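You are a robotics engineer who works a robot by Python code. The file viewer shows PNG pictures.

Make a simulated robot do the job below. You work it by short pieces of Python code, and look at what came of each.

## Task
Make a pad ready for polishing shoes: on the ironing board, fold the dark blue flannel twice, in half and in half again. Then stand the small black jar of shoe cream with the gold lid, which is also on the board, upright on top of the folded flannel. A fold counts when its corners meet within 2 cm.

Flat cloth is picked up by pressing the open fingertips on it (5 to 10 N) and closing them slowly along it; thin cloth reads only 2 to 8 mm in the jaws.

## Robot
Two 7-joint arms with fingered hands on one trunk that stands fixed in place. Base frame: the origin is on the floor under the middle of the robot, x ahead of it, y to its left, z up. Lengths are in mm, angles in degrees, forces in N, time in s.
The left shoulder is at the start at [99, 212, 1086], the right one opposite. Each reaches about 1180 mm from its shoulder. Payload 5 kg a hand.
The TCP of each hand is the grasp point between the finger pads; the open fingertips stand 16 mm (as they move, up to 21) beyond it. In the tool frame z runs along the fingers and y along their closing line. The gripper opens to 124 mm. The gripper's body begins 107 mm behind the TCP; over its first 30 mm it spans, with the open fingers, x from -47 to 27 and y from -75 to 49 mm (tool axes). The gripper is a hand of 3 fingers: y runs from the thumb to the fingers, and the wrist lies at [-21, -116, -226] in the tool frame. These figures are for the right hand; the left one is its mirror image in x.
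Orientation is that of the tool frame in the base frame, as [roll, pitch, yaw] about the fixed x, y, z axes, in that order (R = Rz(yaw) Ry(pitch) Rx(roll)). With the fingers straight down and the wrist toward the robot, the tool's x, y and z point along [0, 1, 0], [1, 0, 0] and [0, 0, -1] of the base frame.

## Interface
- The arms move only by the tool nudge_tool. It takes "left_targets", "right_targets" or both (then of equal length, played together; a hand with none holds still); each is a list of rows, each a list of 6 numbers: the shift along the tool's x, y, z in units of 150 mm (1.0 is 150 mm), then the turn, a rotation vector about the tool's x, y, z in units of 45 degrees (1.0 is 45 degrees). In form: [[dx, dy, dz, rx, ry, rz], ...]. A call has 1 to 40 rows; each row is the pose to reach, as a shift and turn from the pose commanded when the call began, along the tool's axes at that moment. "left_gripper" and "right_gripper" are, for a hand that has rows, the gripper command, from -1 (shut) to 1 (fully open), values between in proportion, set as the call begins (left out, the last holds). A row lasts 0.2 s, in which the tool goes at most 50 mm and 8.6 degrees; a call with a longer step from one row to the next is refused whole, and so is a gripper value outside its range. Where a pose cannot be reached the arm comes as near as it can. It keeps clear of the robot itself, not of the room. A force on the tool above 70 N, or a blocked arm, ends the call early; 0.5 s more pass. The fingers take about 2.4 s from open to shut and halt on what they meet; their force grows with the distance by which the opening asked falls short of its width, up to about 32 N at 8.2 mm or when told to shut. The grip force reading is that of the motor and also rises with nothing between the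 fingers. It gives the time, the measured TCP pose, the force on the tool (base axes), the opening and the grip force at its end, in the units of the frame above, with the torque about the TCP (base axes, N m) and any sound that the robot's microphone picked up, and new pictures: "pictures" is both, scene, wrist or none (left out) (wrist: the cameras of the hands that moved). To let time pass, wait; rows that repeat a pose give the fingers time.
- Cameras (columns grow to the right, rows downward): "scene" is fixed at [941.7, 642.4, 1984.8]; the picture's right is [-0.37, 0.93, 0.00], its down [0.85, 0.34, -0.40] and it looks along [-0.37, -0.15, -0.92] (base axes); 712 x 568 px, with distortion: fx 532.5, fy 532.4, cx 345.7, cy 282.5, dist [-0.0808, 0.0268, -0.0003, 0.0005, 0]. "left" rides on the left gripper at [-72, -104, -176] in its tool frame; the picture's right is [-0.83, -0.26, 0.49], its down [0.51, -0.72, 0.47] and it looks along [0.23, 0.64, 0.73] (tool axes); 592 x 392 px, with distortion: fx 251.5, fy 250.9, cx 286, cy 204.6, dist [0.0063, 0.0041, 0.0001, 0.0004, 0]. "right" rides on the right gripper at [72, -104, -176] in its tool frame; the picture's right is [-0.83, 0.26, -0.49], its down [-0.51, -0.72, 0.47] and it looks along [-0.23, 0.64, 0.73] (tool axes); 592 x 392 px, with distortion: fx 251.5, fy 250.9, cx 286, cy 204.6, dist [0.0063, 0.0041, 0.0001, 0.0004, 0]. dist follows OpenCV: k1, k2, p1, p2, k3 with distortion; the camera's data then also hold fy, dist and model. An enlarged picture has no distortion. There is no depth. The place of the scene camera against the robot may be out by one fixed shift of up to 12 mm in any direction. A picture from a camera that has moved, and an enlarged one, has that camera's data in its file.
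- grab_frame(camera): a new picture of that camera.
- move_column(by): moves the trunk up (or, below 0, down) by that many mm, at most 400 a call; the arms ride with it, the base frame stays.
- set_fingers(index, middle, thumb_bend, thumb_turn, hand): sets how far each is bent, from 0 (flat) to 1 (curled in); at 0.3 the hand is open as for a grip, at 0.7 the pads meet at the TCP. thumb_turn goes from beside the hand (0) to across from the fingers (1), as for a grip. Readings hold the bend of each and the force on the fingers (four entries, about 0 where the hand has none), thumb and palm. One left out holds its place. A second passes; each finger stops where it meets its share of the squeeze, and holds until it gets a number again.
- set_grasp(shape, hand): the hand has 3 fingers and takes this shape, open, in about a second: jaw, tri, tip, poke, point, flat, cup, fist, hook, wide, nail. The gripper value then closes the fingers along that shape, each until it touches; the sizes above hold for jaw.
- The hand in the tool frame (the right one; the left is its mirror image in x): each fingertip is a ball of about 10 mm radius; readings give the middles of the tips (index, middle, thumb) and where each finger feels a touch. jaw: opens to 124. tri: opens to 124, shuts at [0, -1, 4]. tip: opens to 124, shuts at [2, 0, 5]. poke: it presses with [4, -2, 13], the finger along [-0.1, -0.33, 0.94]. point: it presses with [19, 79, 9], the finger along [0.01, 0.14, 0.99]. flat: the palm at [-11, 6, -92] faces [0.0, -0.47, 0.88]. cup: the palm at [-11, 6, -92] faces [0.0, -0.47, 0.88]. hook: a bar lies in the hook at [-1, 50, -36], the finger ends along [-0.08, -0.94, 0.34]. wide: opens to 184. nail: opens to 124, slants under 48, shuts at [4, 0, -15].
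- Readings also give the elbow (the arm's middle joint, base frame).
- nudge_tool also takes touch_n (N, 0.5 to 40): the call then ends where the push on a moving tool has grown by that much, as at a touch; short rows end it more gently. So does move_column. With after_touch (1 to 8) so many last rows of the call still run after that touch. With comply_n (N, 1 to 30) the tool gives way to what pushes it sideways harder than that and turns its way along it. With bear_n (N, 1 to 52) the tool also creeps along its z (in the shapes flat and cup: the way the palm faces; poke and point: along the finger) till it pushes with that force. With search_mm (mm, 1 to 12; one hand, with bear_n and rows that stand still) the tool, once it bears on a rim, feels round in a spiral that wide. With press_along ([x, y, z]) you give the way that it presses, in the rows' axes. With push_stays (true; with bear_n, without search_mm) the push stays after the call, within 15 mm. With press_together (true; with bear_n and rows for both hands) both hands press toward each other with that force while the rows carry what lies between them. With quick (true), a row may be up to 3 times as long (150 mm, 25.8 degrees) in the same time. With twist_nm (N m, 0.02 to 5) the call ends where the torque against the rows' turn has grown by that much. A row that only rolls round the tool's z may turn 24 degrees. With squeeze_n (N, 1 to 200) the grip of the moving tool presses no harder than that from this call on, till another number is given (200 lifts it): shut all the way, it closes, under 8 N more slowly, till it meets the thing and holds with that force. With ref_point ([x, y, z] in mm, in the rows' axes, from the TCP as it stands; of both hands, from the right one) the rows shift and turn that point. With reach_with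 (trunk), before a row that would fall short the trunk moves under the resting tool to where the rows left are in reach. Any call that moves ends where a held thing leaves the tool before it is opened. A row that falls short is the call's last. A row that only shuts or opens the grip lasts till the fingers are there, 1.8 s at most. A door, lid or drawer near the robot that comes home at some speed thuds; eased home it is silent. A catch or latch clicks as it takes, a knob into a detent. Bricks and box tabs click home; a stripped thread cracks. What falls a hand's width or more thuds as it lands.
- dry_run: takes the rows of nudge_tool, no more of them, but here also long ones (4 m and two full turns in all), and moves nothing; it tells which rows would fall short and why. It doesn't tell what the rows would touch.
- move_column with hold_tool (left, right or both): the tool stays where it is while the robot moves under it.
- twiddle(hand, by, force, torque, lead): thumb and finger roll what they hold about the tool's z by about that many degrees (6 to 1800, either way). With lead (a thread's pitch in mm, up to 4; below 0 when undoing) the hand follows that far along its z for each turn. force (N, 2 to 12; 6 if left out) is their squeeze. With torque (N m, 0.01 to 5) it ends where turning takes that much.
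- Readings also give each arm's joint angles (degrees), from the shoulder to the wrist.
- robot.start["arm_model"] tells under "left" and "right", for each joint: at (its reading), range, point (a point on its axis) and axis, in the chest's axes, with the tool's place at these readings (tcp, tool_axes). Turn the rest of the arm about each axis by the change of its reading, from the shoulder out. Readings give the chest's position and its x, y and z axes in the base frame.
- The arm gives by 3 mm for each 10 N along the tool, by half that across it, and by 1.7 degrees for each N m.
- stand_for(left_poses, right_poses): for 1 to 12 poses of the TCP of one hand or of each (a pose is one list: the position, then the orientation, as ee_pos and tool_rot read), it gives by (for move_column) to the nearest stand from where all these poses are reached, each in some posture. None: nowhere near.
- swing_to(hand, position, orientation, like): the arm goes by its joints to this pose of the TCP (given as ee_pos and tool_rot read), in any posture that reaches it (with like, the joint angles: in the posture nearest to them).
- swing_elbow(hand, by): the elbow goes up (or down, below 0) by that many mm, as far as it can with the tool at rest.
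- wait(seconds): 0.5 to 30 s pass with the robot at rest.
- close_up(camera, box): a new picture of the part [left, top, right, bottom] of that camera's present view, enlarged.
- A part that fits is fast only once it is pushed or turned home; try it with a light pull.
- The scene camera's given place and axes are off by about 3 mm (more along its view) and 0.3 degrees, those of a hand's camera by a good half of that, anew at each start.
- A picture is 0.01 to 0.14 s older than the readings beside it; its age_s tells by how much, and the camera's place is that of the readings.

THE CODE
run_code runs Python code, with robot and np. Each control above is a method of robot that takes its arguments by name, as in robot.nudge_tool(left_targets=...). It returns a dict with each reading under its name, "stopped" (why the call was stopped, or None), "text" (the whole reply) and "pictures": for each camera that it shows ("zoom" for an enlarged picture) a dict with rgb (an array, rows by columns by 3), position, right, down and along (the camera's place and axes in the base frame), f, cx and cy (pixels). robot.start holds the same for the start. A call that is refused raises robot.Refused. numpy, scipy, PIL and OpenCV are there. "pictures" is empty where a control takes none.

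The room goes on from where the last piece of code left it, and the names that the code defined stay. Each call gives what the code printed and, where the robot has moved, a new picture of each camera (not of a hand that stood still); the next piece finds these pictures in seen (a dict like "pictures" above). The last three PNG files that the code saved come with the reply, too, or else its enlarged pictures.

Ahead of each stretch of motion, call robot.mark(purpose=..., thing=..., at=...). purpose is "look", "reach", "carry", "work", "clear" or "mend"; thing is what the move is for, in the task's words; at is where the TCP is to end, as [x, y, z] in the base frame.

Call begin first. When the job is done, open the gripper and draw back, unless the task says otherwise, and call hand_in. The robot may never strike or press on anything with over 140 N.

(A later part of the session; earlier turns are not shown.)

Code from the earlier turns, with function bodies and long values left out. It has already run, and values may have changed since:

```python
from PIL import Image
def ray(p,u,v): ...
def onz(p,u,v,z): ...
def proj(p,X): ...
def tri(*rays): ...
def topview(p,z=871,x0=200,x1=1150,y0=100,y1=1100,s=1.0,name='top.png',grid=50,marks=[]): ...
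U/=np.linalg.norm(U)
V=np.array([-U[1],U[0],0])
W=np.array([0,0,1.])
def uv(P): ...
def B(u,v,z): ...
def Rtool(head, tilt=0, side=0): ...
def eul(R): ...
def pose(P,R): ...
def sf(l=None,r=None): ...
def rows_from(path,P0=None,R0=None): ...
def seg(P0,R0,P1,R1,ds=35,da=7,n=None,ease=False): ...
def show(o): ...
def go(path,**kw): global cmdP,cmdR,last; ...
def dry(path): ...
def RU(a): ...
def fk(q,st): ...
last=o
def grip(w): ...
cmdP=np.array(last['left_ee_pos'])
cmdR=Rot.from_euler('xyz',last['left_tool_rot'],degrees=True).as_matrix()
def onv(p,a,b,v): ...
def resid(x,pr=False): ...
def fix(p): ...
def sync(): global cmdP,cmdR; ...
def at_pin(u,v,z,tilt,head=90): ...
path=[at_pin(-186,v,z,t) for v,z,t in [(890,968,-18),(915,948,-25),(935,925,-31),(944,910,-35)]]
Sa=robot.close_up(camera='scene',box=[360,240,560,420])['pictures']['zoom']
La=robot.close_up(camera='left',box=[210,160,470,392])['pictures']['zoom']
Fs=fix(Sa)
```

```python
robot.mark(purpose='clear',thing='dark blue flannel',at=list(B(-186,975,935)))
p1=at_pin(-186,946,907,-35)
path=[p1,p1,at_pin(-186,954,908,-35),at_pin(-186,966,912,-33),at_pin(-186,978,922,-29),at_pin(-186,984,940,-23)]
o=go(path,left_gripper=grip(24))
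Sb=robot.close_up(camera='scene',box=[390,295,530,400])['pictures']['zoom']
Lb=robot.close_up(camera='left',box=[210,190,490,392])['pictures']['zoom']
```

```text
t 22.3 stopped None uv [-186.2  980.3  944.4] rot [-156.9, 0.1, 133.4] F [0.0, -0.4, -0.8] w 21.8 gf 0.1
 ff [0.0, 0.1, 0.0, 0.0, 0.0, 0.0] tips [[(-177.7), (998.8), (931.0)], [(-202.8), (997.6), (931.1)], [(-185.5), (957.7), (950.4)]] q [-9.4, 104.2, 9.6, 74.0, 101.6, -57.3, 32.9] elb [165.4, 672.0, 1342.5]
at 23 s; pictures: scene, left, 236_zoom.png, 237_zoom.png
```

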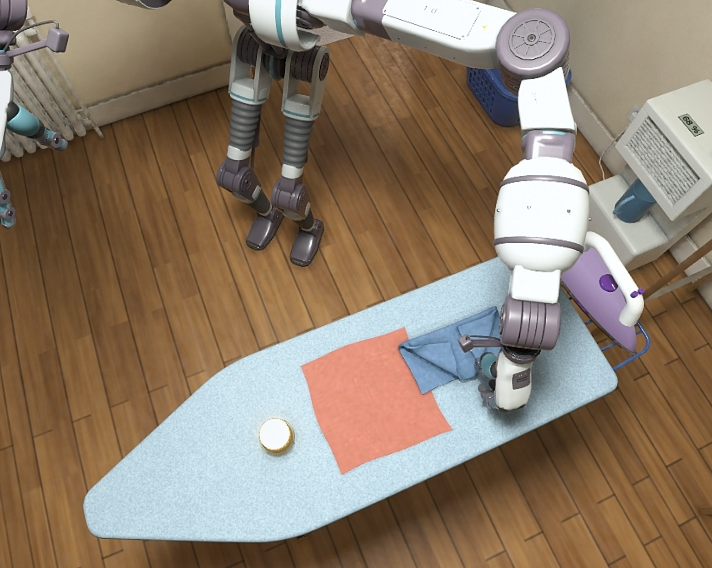

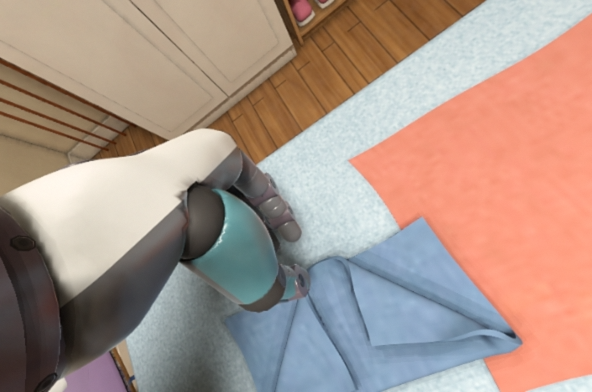

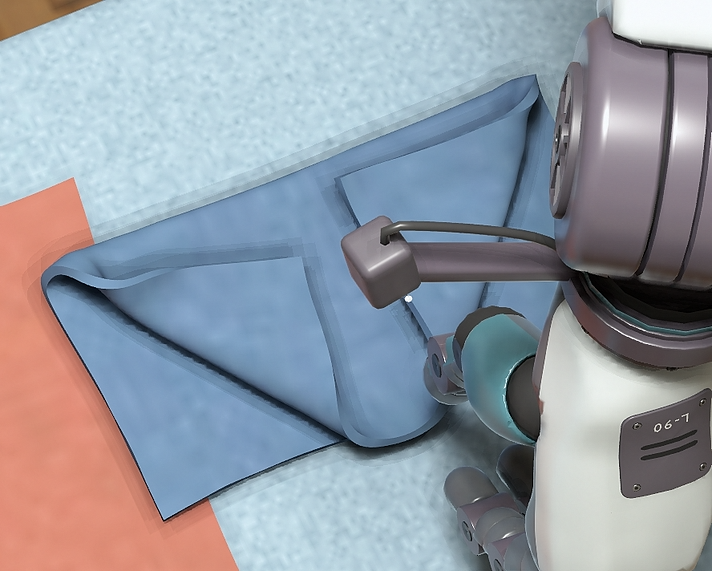

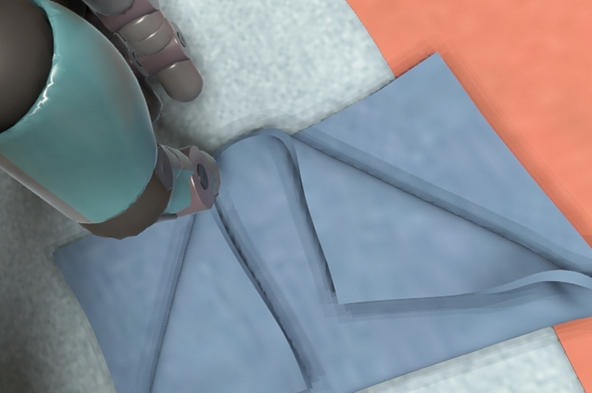

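```python
Fs=fix(Sb)
for n,a,b in [('FR',(164,520),(437,52)),('NRtip',(303,256),(338,303)),('NLtip',(341,177),(307,390)),('Rloop top',(338,420),(295,150)),('centre edge',(400,442),(245,133))]:
    X,e=tri(ray(Fs,*a),ray(Lb,*b));print(n,uv(X),np.round(e,1))
def curve_tri(pa,A,pb,Bc):
    # triangulate a curve given as polylines in two pictures
    Bd=np.array(Bc,float);t=np.linspace(0,len(Bd)-1,200);Bi=np.stack([np.interp(t,range(len(Bd)),Bd[:,k]) for k in(0,1)],1)
    for a in A:
        best=min((tri(ray(pa,*a),ray(pb,*b)) for b in Bi),key=lambda r:r[1][0]);print('  ',uv(best[0]),round(best[1][0],2))
print('right inner edge');curve_tri(Fs,[(308,290),(322,330),(333,370),(338,410)],Lb,[(338,303),(322,250),(308,205),(300,170),(293,143)])
print('left inner edge');curve_tri(Fs,[(352,205),(412,295),(432,335)],Lb,[(307,390),(285,330),(258,285),(235,245),(217,205)])
print('FL',uv(onz(Lb,53,251,886)))
```

```text
FR [-68.1 960.3 890.3] [1.3 1.3]
NRtip [-166.6  880.5  895.3] [2.2 2.2]
NLtip [-202.3  849.2  881.4] [0.9 0.9]
Rloop top [-146.6  950.5  910.8] [0.4 0.4]
centre edge [-163.8  967.9  915.8] [0.7 0.7]
right inner edge
   [-162.2  893.8  899.3] 0.01
   [-155.6  914.6  914.6] 0.06
   [-150.7  932.5  920.7] 0.04
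   [-147.8  946.8  912.2] 0.02
left inner edge
   [ -51.9  967.3 1333.1] 0.0
   [  37.4 1046.7 1607.9] 0.12
   [  15.  1041.5 1541.9] 0.01
FL [-305.   959.8  886. ]
at 23 s; pictures: none, as the robot has not moved
```

```python
robot.mark(purpose='mend',thing='dark blue flannel',at=list(B(-187,884,903)))
R0_=Rtool(0,0)
T=B(-187,884,945)
path=seg(cmdP,cmdR,T,R0_,da=7.5,ease=True)
n=len(path)
path=[(p+W*18*np.sin(np.pi*(i+1)/n),R) for i,(p,R) in enumerate(path)]
dry(path+[(B(-187,884,903),R0_),(B(-187,960,903),R0_)])
o=go(path,left_gripper=grip(3))
Sb=robot.close_up(camera='scene',box=[390,295,530,400])['pictures']['zoom']
Lb=robot.close_up(camera='left',box=[210,140,450,380])['pictures']['zoom']
```

```text
every row is in reach
left fingertips at the last pose, as now bent (base frame): [[584.0, 771.0, 898.0], [601.0, 788.0, 898.0], [559.0, 809.0, 899.0]]
t 26.2 stopped None uv [-185.1  883.9  942.5] rot [179.9, -0.2, 43.0] F [0.7, 0.0, -0.1] w 2.1 gf 0.1
 ff [0.0, 0.1, 0.0, 0.0, 0.1, 0.0] tips [[(-173.8), (875.6), (937.6)], [(-173.8), (900.3), (938.0)], [(-197.7), (883.4), (938.6)]] q [10.4, 68.0, 31.3, 81.9, 99.9, -85.1, -64.4] elb [54.8, 660.8, 1098.1]
at 26 s; pictures: scene, left, 241_zoom.png, 242_zoom.png
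```

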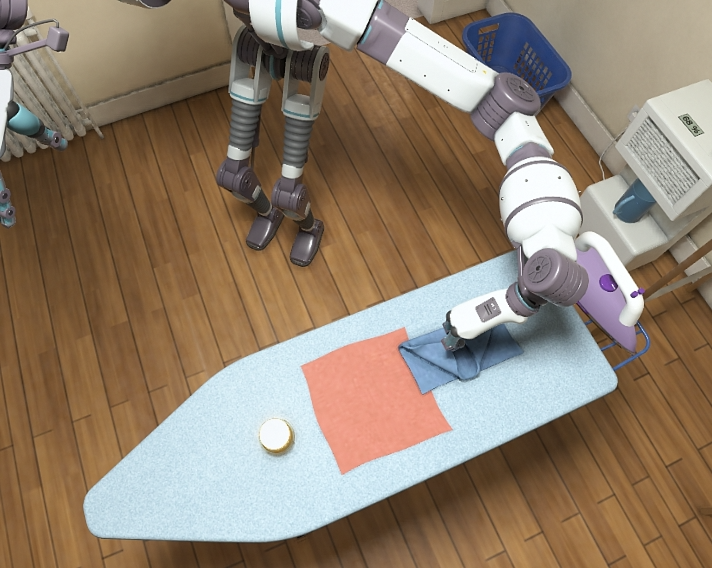

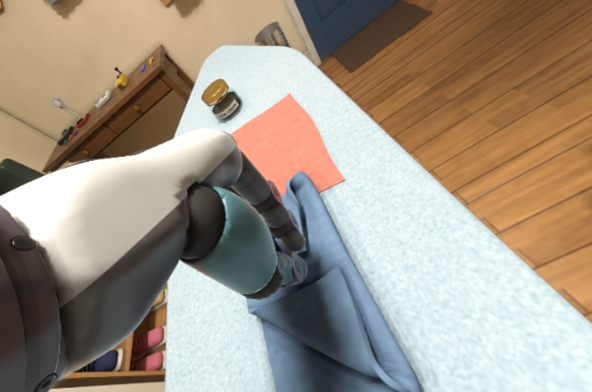

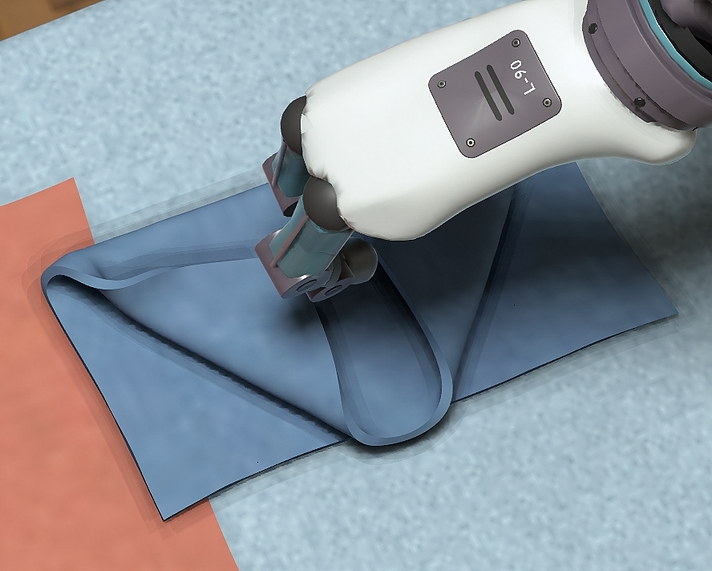

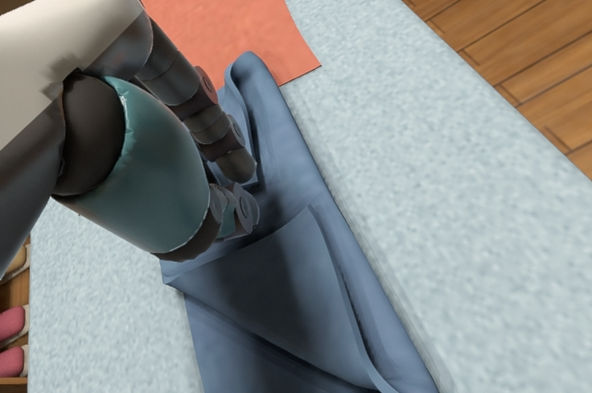

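```python
Fs=fix(Sb)
for n,a,b in [('NRtip',(303,256),(259,183)),('NLtip',(341,177),(308,206)),('foldR',(42,280),(250,51))]:
    X,e=tri(ray(Fs,*a),ray(Lb,*b));print(n,uv(X),np.round(e,1))
print('left inner edge');curve_tri(Fs,[(352,205),(385,262),(412,298),(435,340),(450,385)],Lb,[(308,206),(280,229),(250,245),(220,256),(190,270),(163,283)])
print('left inner edge on z',[uv(onz(Fs,*p,898)) for p in [(385,262),(412,298),(435,340),(450,385)]])
print('right inner edge on z',[uv(onz(Fs,*p,900)) for p in [(303,256),(322,330),(333,370),(340,415)]])
print('centre edge',uv(onz(Fs,390,442,900)))
```

```text
NRtip [-165.5  878.8  901.1] [1.4 1.4]
NLtip [-194.8  854.7  905.8] [0.4 0.4]
foldR [-59.4 848.6 898.7] [1. 1.]
left inner edge
   [-195.3  867.   901.4] 0.08
   [-197.4  894.7  900.9] 0.04
   [-198.3  914.4  908.9] 0.02
   [-198.5  934.4  910.9] 0.02
   [-196.7  953.   907.6] 0.08
left inner edge on z [array([-198.4,  894.1,  898. ]), array([-202. ,  912.4,  898. ]), array([-202.8,  932.1,  898. ]), array([-200. ,  951.6,  898. ])]
right inner edge on z [array([-166.5,  879.7,  900. ]), array([-160. ,  911.7,  900. ]), array([-156.8,  928.8,  900. ]), array([-151.2,  947. ,  900. ])]
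centre edge [-165.4  964.5  900. ]
at 26 s; pictures: none, as the robot has not moved
```

```python
robot.mark(purpose='mend',thing='dark blue flannel',at=list(B(-181,946,905)))
o=go([(B(-181,896,928),R0_),(B(-180,899,914),R0_),(B(-180,899,906),R0_)],left_gripper=-1)
o=go([(B(-180,899+47*t,905.5),R0_) for t in np.arange(1,12)/11],left_gripper=1)
Sb=robot.close_up(camera='scene',box=[390,295,530,400])['pictures']['zoom']
```

```text
t 27.3 stopped None uv [-179.4  897.4  905.5] rot [-180.0, -0.1, 43.0] F [0.3, -0.2, 0.9] w 0.0 gf 11.8
 ff [0.1, 0.0, 0.0, 0.1, 0.0, 0.0] tips [[(-173.1), (888.5), (900.5)], [(-175.7), (913.1), (901.3)], [(-185.5), (897.7), (902.6)]] q [14.8, 67.9, 23.6, 77.8, 100.1, -82.0, -67.6] elb [69.9, 662.0, 1092.2]
t 30.0 stopped None uv [-178.6  947.   905.8] rot [-180.0, -0.1, 43.0] F [-0.5, -0.4, -0.3] w 117.9 gf 0.1
 ff [0.0, 0.0, 0.0, 0.1, 0.1, 0.0] tips [[(-108.1), (938.5), (902.6)], [(-106.9), (962.2), (901.4)], [(-250.7), (946.3), (903.4)]] q [31.0, 70.3, 8.2, 67.1, 101.5, -82.7, -72.2] elb [115.0, 664.1, 1110.9]
at 30 s; pictures: scene, left, 246_zoom.png
```

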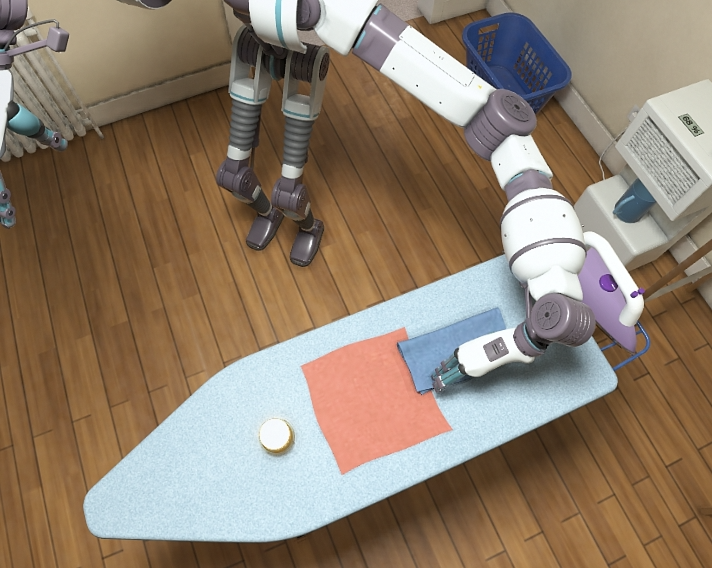

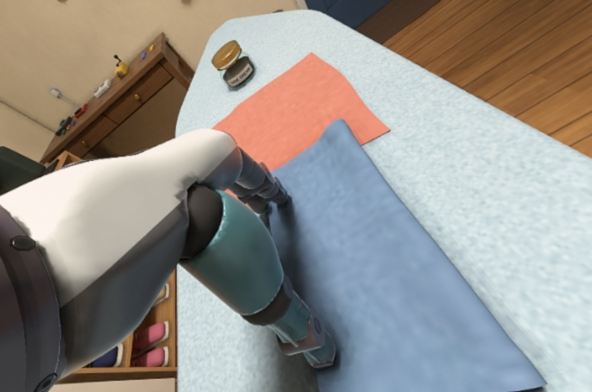

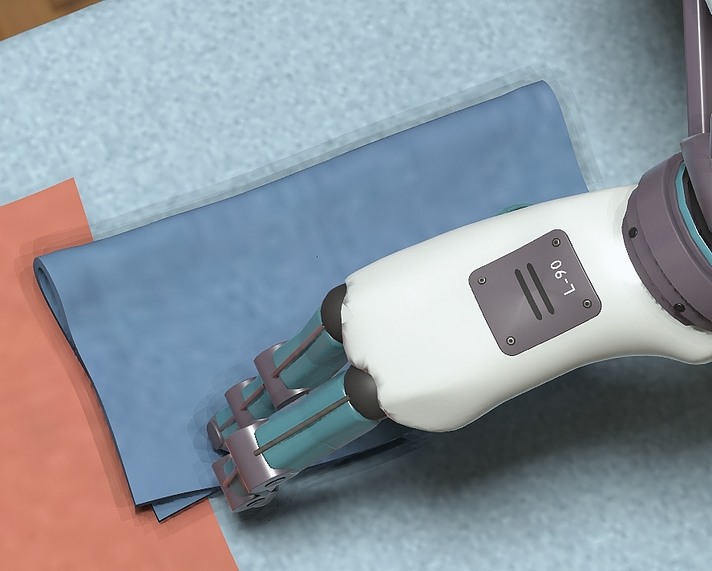

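```python
robot.mark(purpose='reach',thing='dark blue flannel',at=list(B(-275,900,897)))
R2=Rtool(0,2)
o=go([(B(-180,947,916),R0_),(B(-183,946,932),R0_),(B(-198,940,950),R0_),(B(-224,927,960),R2),(B(-252,913,960),R2),(B(-270,904,955),R2),(B(-276,901,950),R2)],left_gripper=grip(52))
Sb=robot.close_up(camera='scene',box=[390,295,530,400])['pictures']['zoom']
Lb=robot.close_up(camera='left',box=[200,130,480,392])['pictures']['zoom']
```

```text
t 32.0 stopped None uv [-275.3  903.5  950. ] rot [178.0, 0.1, 43.0] F [-0.7, 0.0, 0.8] w 50.8 gf 0.0
 ff [0.1, 0.0, 0.1, 0.0, 0.0, 0.1] tips [[(-241.1), (895.3), (946.4)], [(-239.9), (918.9), (947.0)], [(-310.8), (904.0), (944.7)]] q [11.1, 67.2, 37.8, 70.9, 99.4, -93.1, -74.1] elb [54.3, 662.1, 1098.5]
at 32 s; pictures: scene, left, 249_zoom.png, 250_zoom.png
```

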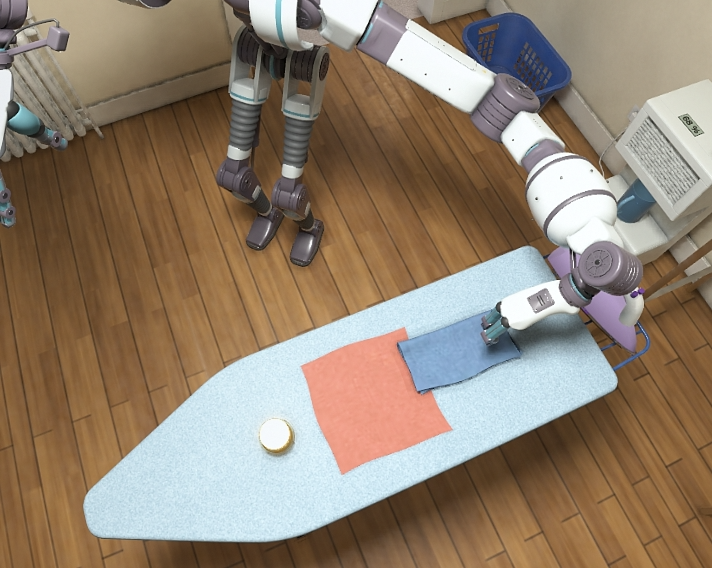

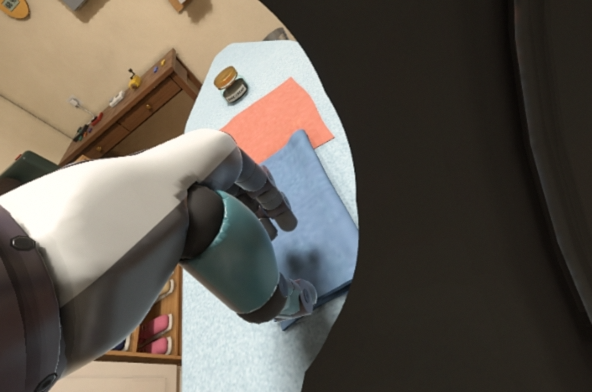

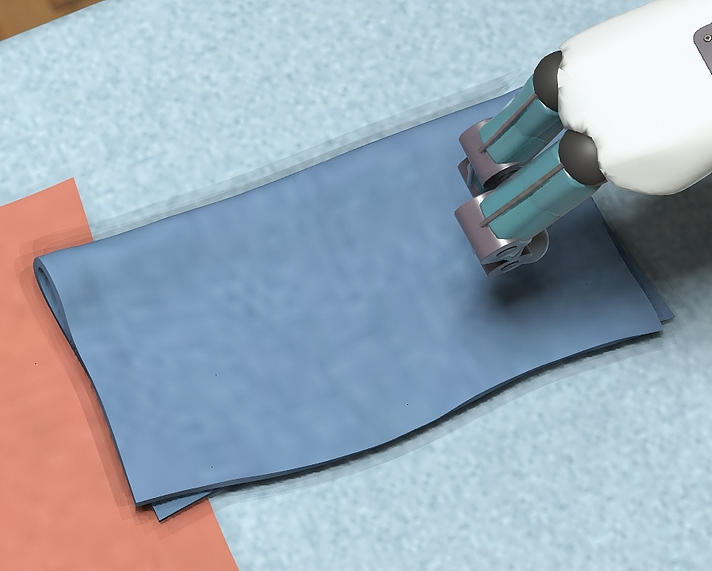

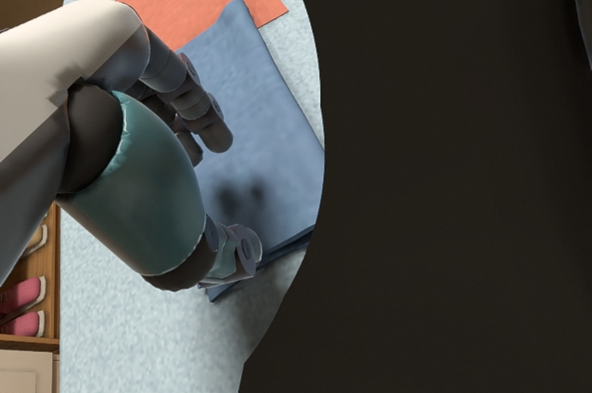

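```python
Fs=fix(Sb)
pts={'FR bottom':((161,519),886),'NR top':((136,502),889),'FL bottom':((676,318),886),'NL top':((663,330),889),'left top edge':((615,240),890),'left top edge2':((594,200),896),'left bottom edge':((630,250),886),'foldR':((36,262),897),'fold mid':((300,173),893),'fold L':((510,93),893),'top far mid':((400,438),889)}
for k,(p,z) in pts.items(): print(k,uv(onz(Fs,*p,z)))
Lc=robot.close_up(camera='left',box=[260,260,370,350])['pictures']['zoom']
print(uv(onz(Lb,212,302,884)),uv(onz(Lb,258,273,884)),uv(onz(Lb,305,247,884)))
P,R,pts=fk(last['left_joint angles'],last);print(uv(P),[uv(p) for p in pts],uv(Lb['position']))
```

```text
FR bottom [-67.6 957.6 886. ]
NR top [-60.2 948.  889. ]
FL bottom [-306.6  958.1  886. ]
NL top [-297.7  961.2  889. ]
left top edge [-297.3  918.8  890. ]
left top edge2 [-294.9  900.8  896. ]
left bottom edge [-302.8  924.4  886. ]
foldR [-60.7 841.  897. ]
fold mid [-183.6  844.   893. ]
fold L [-285.2  843.4  893. ]
top far mid [-173.4  962.9  889. ]
[-307.4  953.7  884. ] [-303.3  916.4  884. ] [-301.3  880.9  884. ]
[-276.   902.1  950.3] [array([ -48.4,  135.2, 1261.7]), array([-109.6,  192.4, 1261.7]), array([-215.6,  272.7, 1207.8]), array([-447.1,  489.7, 1094.7]), array([-452.4,  634.9, 1107.8]), array([-399.3,  923.5, 1171.7]), array([-364.8,  923.5, 1129. ])] [-386.   829.5 1124.2]
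at 32 s; pictures: 252_zoom.png
```

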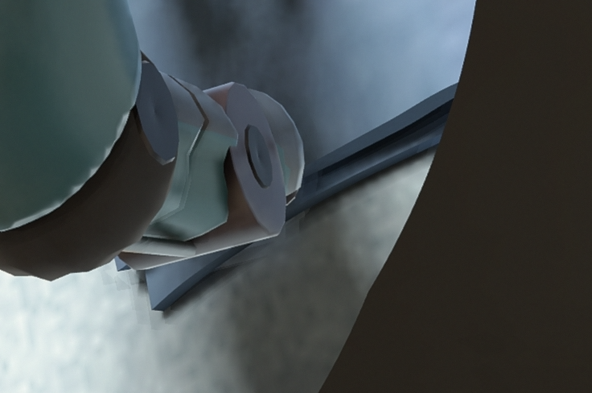

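```python
robot.mark(purpose='reach',thing='dark blue flannel',at=list(B(-271,900,895)))
o=robot.swing_elbow(hand='left',by=160);last=o;show(o)
o=go([(B(-272,900,925),R2),(B(-270.5,899,907),R2)])
o=go([(B(-270.5,899,z),R2) for z in (902,898,895,892,890)],touch_n=5)
print(o['left_wrist_torque'])
Sb=robot.close_up(camera='scene',box=[390,295,530,400])['pictures']['zoom']
Lc=robot.close_up(camera='left',box=[230,190,410,350])['pictures']['zoom']
```

```text
t 35.6 stopped None uv [-276.2  902.2  949.9] rot [178.2, 0.2, 43.2] F [-0.3, 0.7, 0.3] w 51.3 gf 0.1
 ff [0.0, 0.0, 0.1, 0.0, 0.0, 0.0] tips [[(-241.1), (894.0), (946.5)], [(-240.8), (917.8), (946.8)], [(-313.3), (901.6), (944.5)]] q [-59.0, 82.0, 72.9, 70.8, 132.4, -71.9, -84.4] elb [30.9, 687.7, 1248.9]
t 36.4 stopped None uv [-270.8  902.1  907.8] rot [178.0, 0.2, 43.1] F [-0.3, 0.8, -0.1] w 51.3 gf 0.0
 ff [0.1, 0.0, 0.1, 0.0, 0.1, 0.0] tips [[(-235.7), (893.9), (904.5)], [(-235.4), (917.7), (904.8)], [(-307.9), (901.5), (902.3)]] q [-57.1, 82.9, 66.8, 70.2, 135.1, -68.6, -87.4] elb [44.1, 692.3, 1240.6]
t 37.8 stopped stopped in row 4 (left hand): the force on the tool changed by as much as was asked; the commanded pose now lies on the row's line, as far along as the tool got uv [-270.8  898.7  897.9] rot [177.8, 0.0, 43.2] F [0.6, 0.2, 2.9] w 51.9 gf 0.1
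 ff [0.0, 0.1, 0.0, 0.0, 0.1, 0.0] tips [[(-235.2), (890.0), (894.1)], [(-234.2), (914.6), (893.8)], [(-307.9), (898.1), (892.3)]] q [-52.6, 82.7, 62.0, 70.4, 135.1, -67.8, -87.8] elb [41.2, 690.8, 1236.6]
[-0.08, -0.08, -0.04]
at 38 s; pictures: scene, left, 256_zoom.png, 257_zoom.png
```

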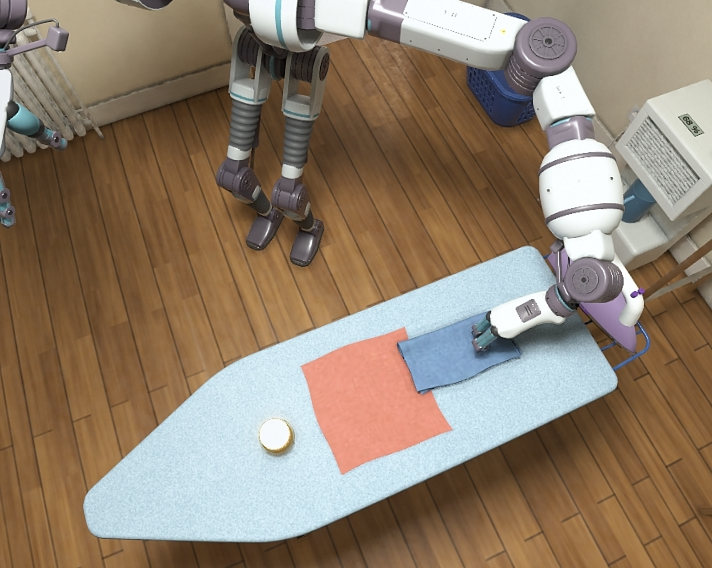

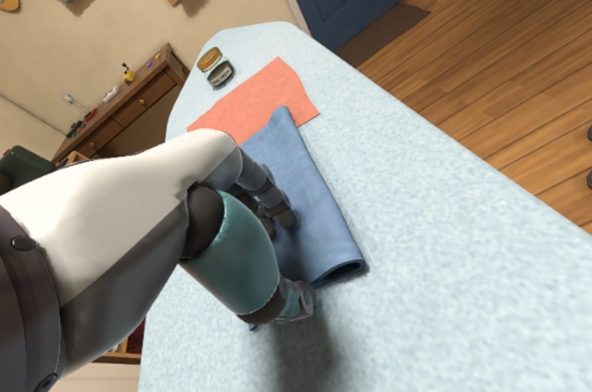

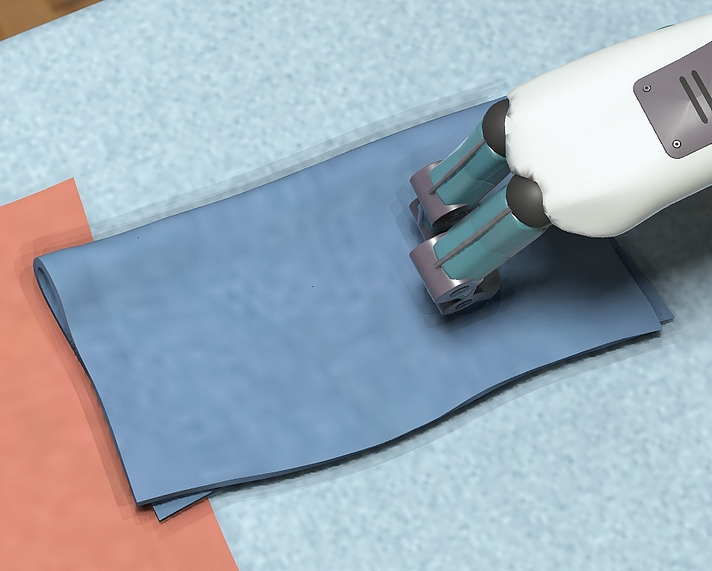

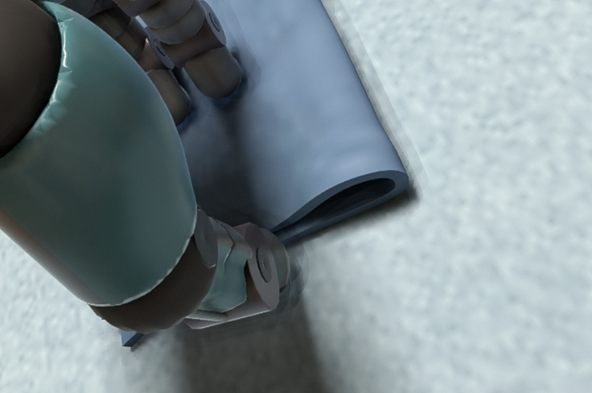

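```python
sync()
FT=np.array([0,36.,5.])
Pf=cmdP+cmdR@FT;print(uv(Pf))
def at_pt(Pw,pt,R): return (Pw-R@pt,R)
path=[at_pt(Pf,FT,Rtool(0,t)) for t in (3.6,5,5,5)]
o=go(path,bear_n=7,press_along=[float(a) for a in cmdR.T@(-W)])
def cop(o):
    F=np.array(o['left_contact_force']);T=np.array(o['left_wrist_torque'])*1000
    return 'Fz',F[2],'Fu',round(F@U,1),'Fv',round(F@V,1),'cop u',round(-(T@V)/F[2],1),'cop v',round((T@U)/F[2],1)
print(cop(o))
Lc=robot.close_up(camera='left',box=[230,190,410,350])['pictures']['zoom']
```

```text
[-234.6  898.8  894.3]
t 39.1 stopped None uv [-271.2  898.9  898. ] rot [175.6, 0.0, 43.1] F [-1.6, 0.5, 7.9] w 52.7 gf 0.1
 ff [0.1, 0.1, 0.0, 0.1, 6.8, 0.0] tips [[(-235.0), (889.8), (896.2)], [(-234.4), (914.8), (895.3)], [(-308.0), (898.4), (891.0)]] q [-52.2, 82.7, 60.8, 69.2, 138.3, -68.0, -90.1] elb [40.9, 686.1, 1235.2]
('Fz', np.float64(7.9), 'Fu', np.float64(-1.5), 'Fv', np.float64(-0.8), 'cop u', np.float64(-34.7), 'cop v', np.float64(-5.7))
at 39 s; pictures: scene, 260_zoom.png
```

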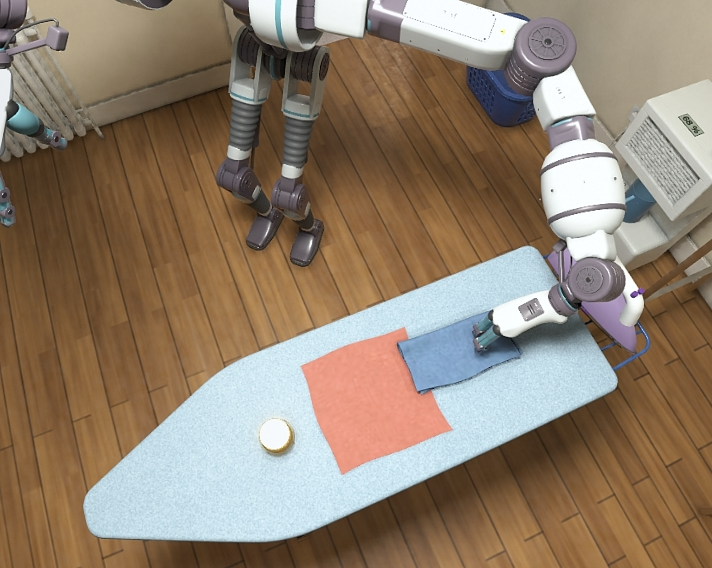

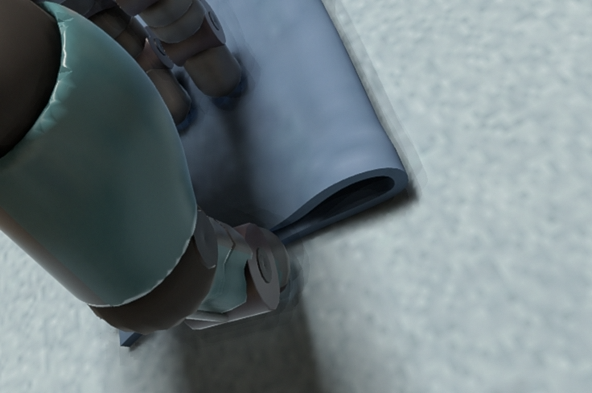

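```python
sync();P0=cmdP.copy()
path=[(P0+B(du,0,dz),Rtool(0,t)) for du,dz,t in [(4,-0.8,3.2),(8.5,-0.8,3.4),(12,-0.8,3.8),(12,-0.8,3.8)]]
o=go(path,left_gripper=grip(28),squeeze_n=10,bear_n=7,press_along=[float(a) for a in cmdR.T@(-W)])
print(cop(o))
Sb=robot.close_up(camera='scene',box=[390,295,530,400])['pictures']['zoom']
Lc=robot.close_up(camera='left',box=[230,190,410,350])['pictures']['zoom']
```

```text
t 40.5 stopped None uv [-257.4  900.2  897.4] rot [175.9, -0.2, 42.6] F [1.3, -1.7, 3.7] w 27.6 gf 6.7
 ff [0.0, 0.1, 0.0, 0.0, 0.0, 0.1] tips [[(-238.4), (890.0), (894.7)], [(-236.5), (915.6), (895.0)], [(-272.3), (899.1), (895.8)]] q [-51.9, 83.1, 60.5, 70.5, 137.7, -66.9, -89.3] elb [45.5, 692.7, 1236.0]
('Fz', np.float64(3.7), 'Fu', np.float64(2.1), 'Fv', np.float64(-0.2), 'cop u', np.float64(32.9), 'cop v', np.float64(-12.2))
at 40 s; pictures: scene, left, 263_zoom.png, 264_zoom.png
```

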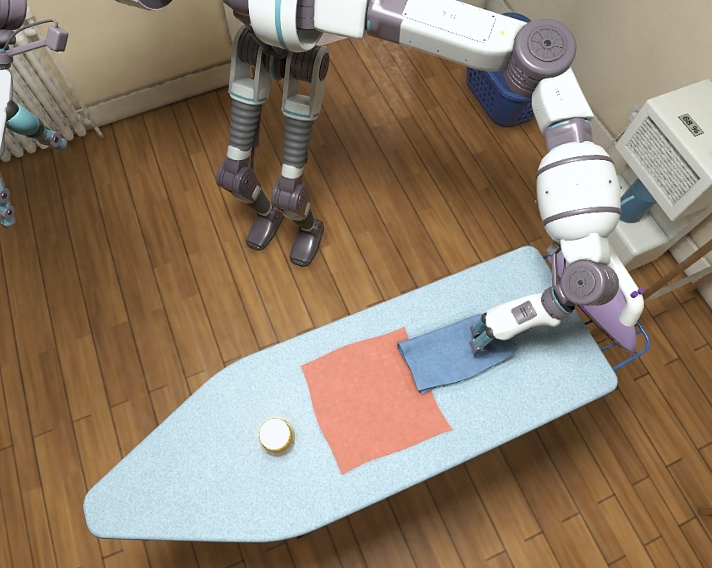

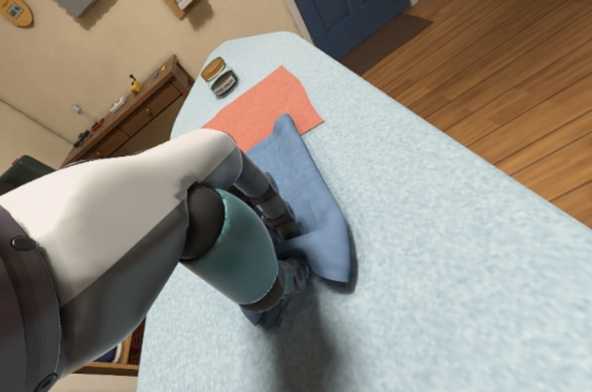

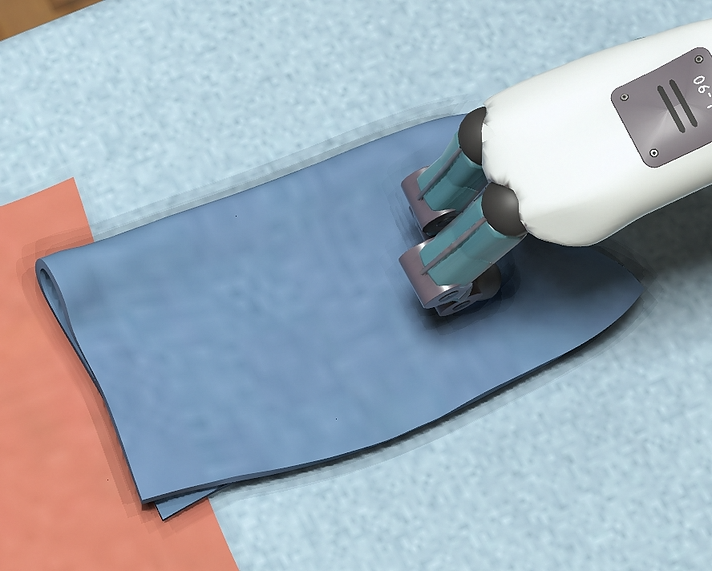

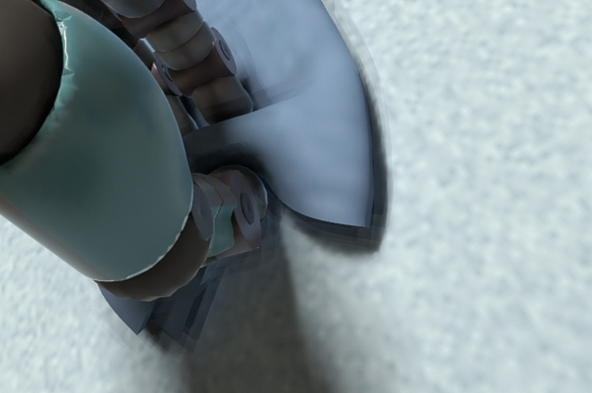

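```python
sync();P0=cmdP.copy()
o=go([(P0+B(1,0,0),cmdR)]*3,left_gripper=-1,squeeze_n=14,bear_n=5,press_along=[float(a) for a in cmdR.T@(-W)])
print(o['left_fingertips'])
sync()
tp=np.array(o['left_fingertips']);PIN=np.array([0,(tp[0,1]+tp[1,1])/4+tp[2,1]/2,3.])
p0=uv(cmdP+cmdR@PIN);print(PIN,p0)
robot.mark(purpose='work',thing='dark blue flannel',at=list(B(-100,900,915)))
path=[at_pin(p0[0]+du,900,p0[2]+dz,t,0) for du,dz,t in [(1,9,4),(4,22,3),(9,35,1)]]
o=go(path)
print(o['left_fingertips'])
Sb=robot.close_up(camera='scene',box=[390,295,530,400])['pictures']['zoom']
Lc=robot.close_up(camera='left',box=[220,190,420,370])['pictures']['zoom']
```

```text
t 41.3 stopped None uv [-255.7  900.   896.5] rot [175.9, -0.1, 42.7] F [2.0, -1.1, 5.6] w 20.6 gf 13.7
 ff [0.0, 0.1, 0.0, 0.0, 0.0, 0.1] tips [[(-239.4), (890.5), (893.8)], [(-238.7), (916.0), (895.0)], [(-266.5), (899.1), (894.2)]] q [-51.9, 83.2, 60.4, 70.5, 137.9, -66.9, -89.4] elb [46.2, 689.9, 1236.8]
[[-9.4, 16.1, 3.8], [16.1, 16.8, 2.7], [-0.9, -10.9, 1.5]]
[0.  2.8 3. ] [-252.7  899.9  893.7]
t 42.4 stopped None uv [-250.1  901.3  928.2] rot [178.8, 0.1, 43.3] F [0.8, 0.5, 1.1] w 13.2 gf 13.8
 ff [0.0, 0.1, 0.1, 0.1, 0.1, 0.1] tips [[(-236.0), (893.2), (924.6)], [(-236.1), (916.4), (924.0)], [(-262.2), (900.4), (926.5)]] q [-40.1, 81.7, 56.1, 73.3, 127.7, -70.3, -80.7] elb [37.5, 690.9, 1228.5]
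[[-8.1, 14.0, 3.9], [15.1, 14.0, 4.5], [-0.8, -12.1, 1.4]]
at 43 s; pictures: scene, left, 268_zoom.png, 269_zoom.png
```

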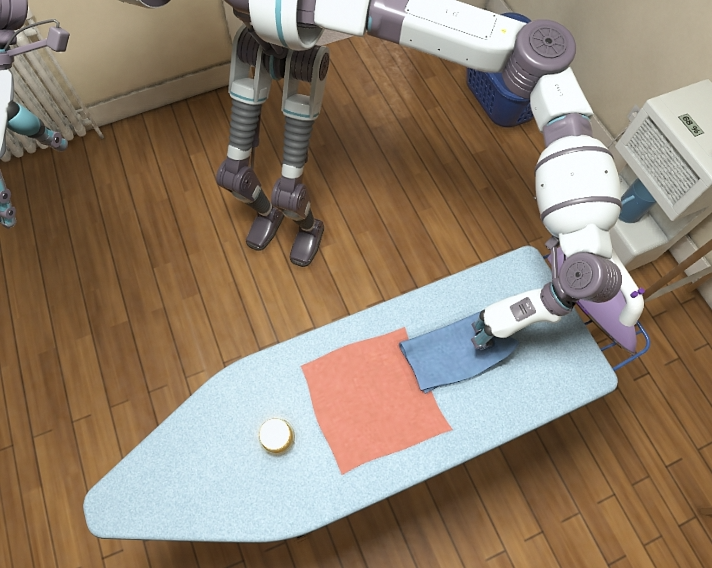

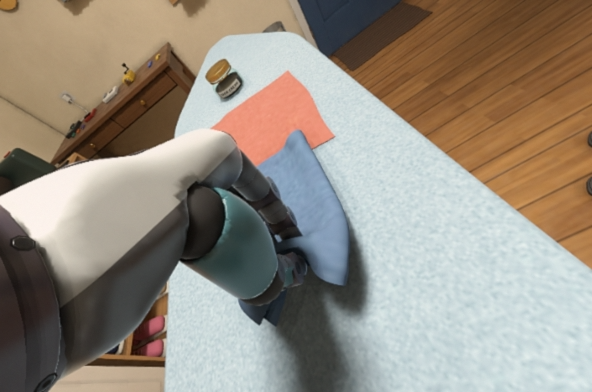

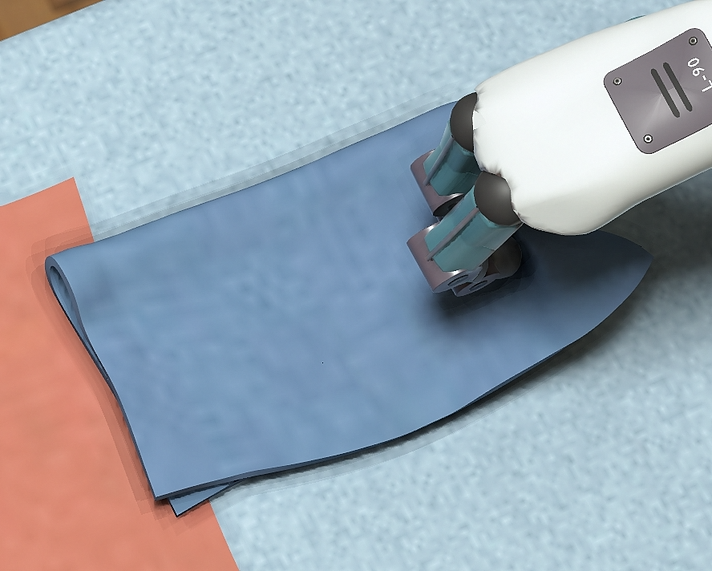

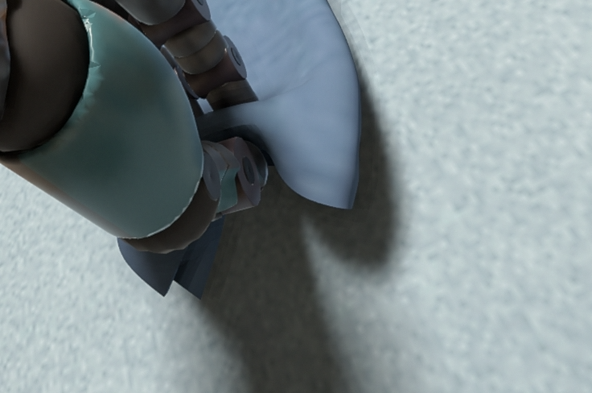

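```python
PIN=np.array([0,1.,3.])
path=[at_pin(u,900,z,t,0) for u,z,t in [(-234,942,-4),(-219,954,-10),(-202,963,-17),(-184,967,-24),(-166,964,-31)]]
dry(path+[at_pin(-122,900,918,-45,0)])
o=go(path)
Sb=robot.close_up(camera='scene',box=[390,295,530,400])['pictures']['zoom']
Lc=robot.close_up(camera='left',box=[200,170,440,392])['pictures']['zoom']
```

```text
every row is in reach
left fingertips at the last pose, as now bent (base frame): [[574.0, 693.0, 906.0], [591.0, 709.0, 906.0], [568.0, 710.0, 926.0]]
t 44.0 stopped None uv [-166.4  900.8  964.7] rot [-149.1, -0.1, 43.0] F [0.1, -0.4, -1.0] w 8.4 gf 14.0
 ff [0.1, 0.0, 0.0, 0.0, 0.1, 0.0] tips [[(-158.6), (891.2), (955.0)], [(-158.1), (916.4), (956.7)], [(-178.1), (900.8), (968.5)]] q [-41.1, 94.2, 59.6, 84.2, 97.1, -79.2, -49.8] elb [133.7, 688.8, 1269.6]
at 45 s; pictures: scene, left, 273_zoom.png, 274_zoom.png
```

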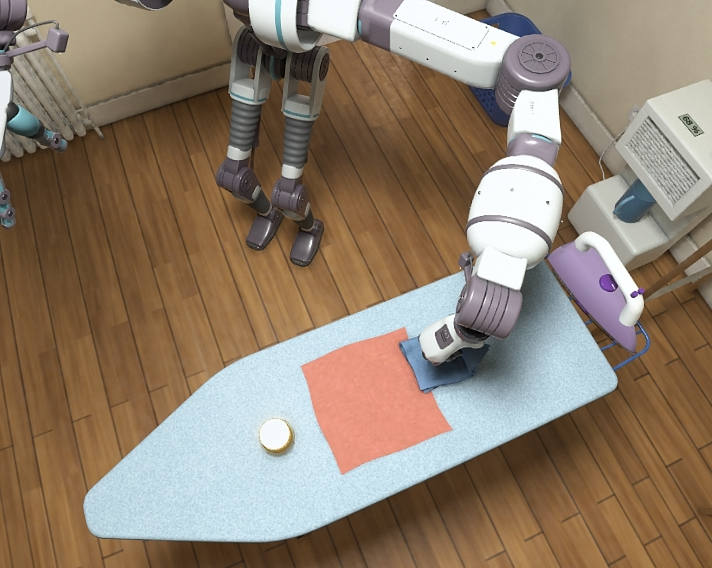

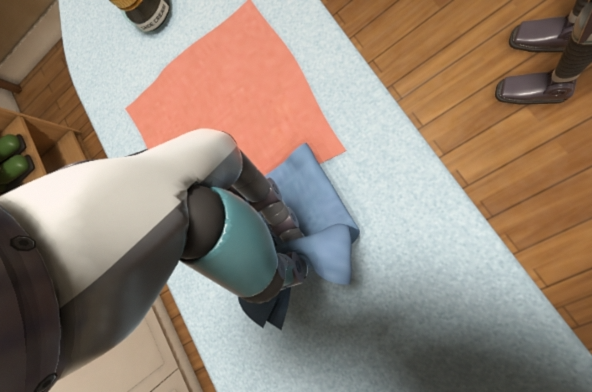

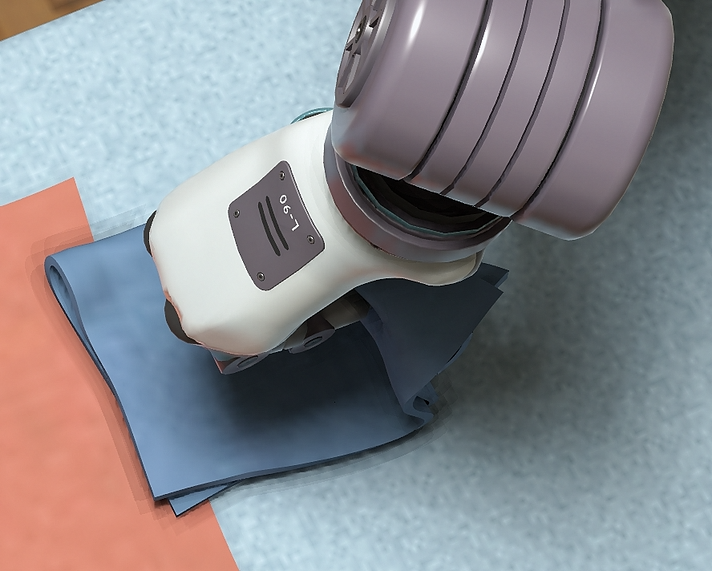

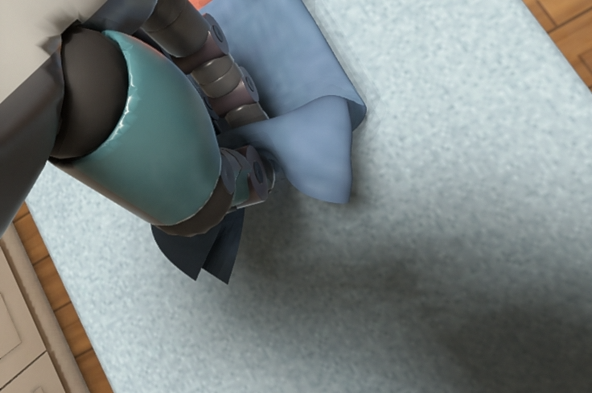

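```python
path=[at_pin(u,900,z,t,0) for u,z,t in [(-151,956,-37),(-139,944,-42),(-130,931,-46),(-126,922,-48)]]
o=go(path)
Sb=robot.close_up(camera='scene',box=[390,295,530,400])['pictures']['zoom']
Lc=robot.close_up(camera='left',box=[200,150,440,372])['pictures']['zoom']
```

```text
t 45.9 stopped None uv [-128.7  900.3  920.9] rot [-131.8, 0.3, 43.4] F [-0.4, 0.4, -0.2] w 8.0 gf 13.5
 ff [0.1, 0.0, 0.1, 0.1, 0.0, 0.0] tips [[(-124.9), (890.9), (910.0)], [(-124.7), (915.5), (909.8)], [(-138.7), (900.3), (928.0)]] q [-49.2, 105.7, 57.5, 82.1, 89.7, -81.9, -39.3] elb [225.8, 663.7, 1282.1]
at 46 s; pictures: scene, left, 277_zoom.png, 278_zoom.png
```

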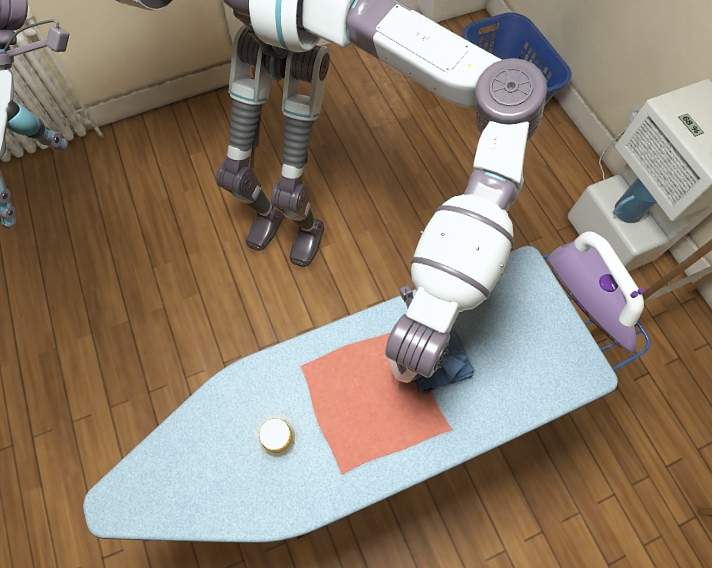

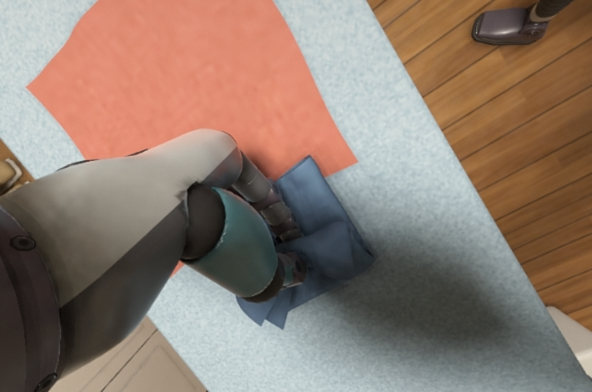

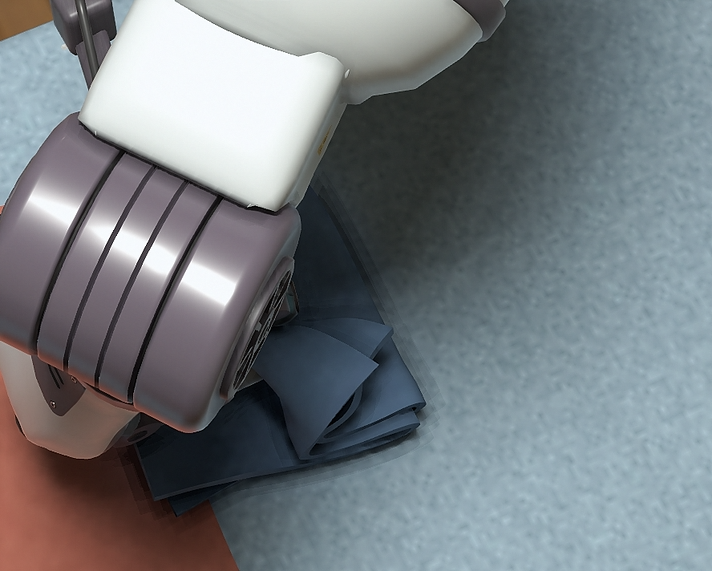

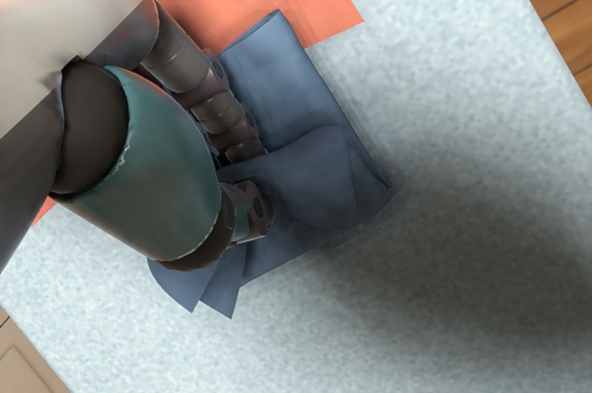

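```python
Fs=fix(Sb)
for k,(p,z) in {'fold far':((425,403),895),'fold mid':((372,300),895),'fold near':((315,188),895),'FR bottom':((177,516),886),'NR':((155,497),889)}.items(): print(k,uv(onz(Fs,*p,z)))
for k,(p,z) in {'fold near':((392,198),890),'fold mid':((300,258),890),'fold':((245,286),890),'right near':((279,9),895),'right':((222,52),895)}.items(): print(k,uv(onz(Lc,*p,z)))
print(uv(tri(ray(Fs,378,364),ray(Lc,192,312))[0]),uv(tri(ray(Fs,392,325),ray(Lc,231,319))[0]))
def bright(p,name,g=0.55):
    Image.fromarray((255*(p['rgb']/255.)**g).astype(np.uint8)).save(name)
Sc=robot.close_up(camera='scene',box=[415,315,490,400])['pictures']['zoom'];bright(Sc,'b1.png');bright(Lc,'b2.png')
```

```text
fold far [-187.8  954.3  895. ]
fold mid [-186.8  906.5  895. ]
fold near [-186.   852.9  895. ]
FR bottom [-74.2 958.9 886. ]
NR [-68.4 948.9 889. ]
fold near [-184.2  841.9  890. ]
fold mid [-192.1  903.5  890. ]
fold [-192.9  941.4  890. ]
right near [-66.8 840.7 895. ]
right [-69.6 876.6 895. ]
[-160.1  941.5  949.1] [-172.9  928.8  946.7]
at 46 s; pictures: b1.png, b2.png
```

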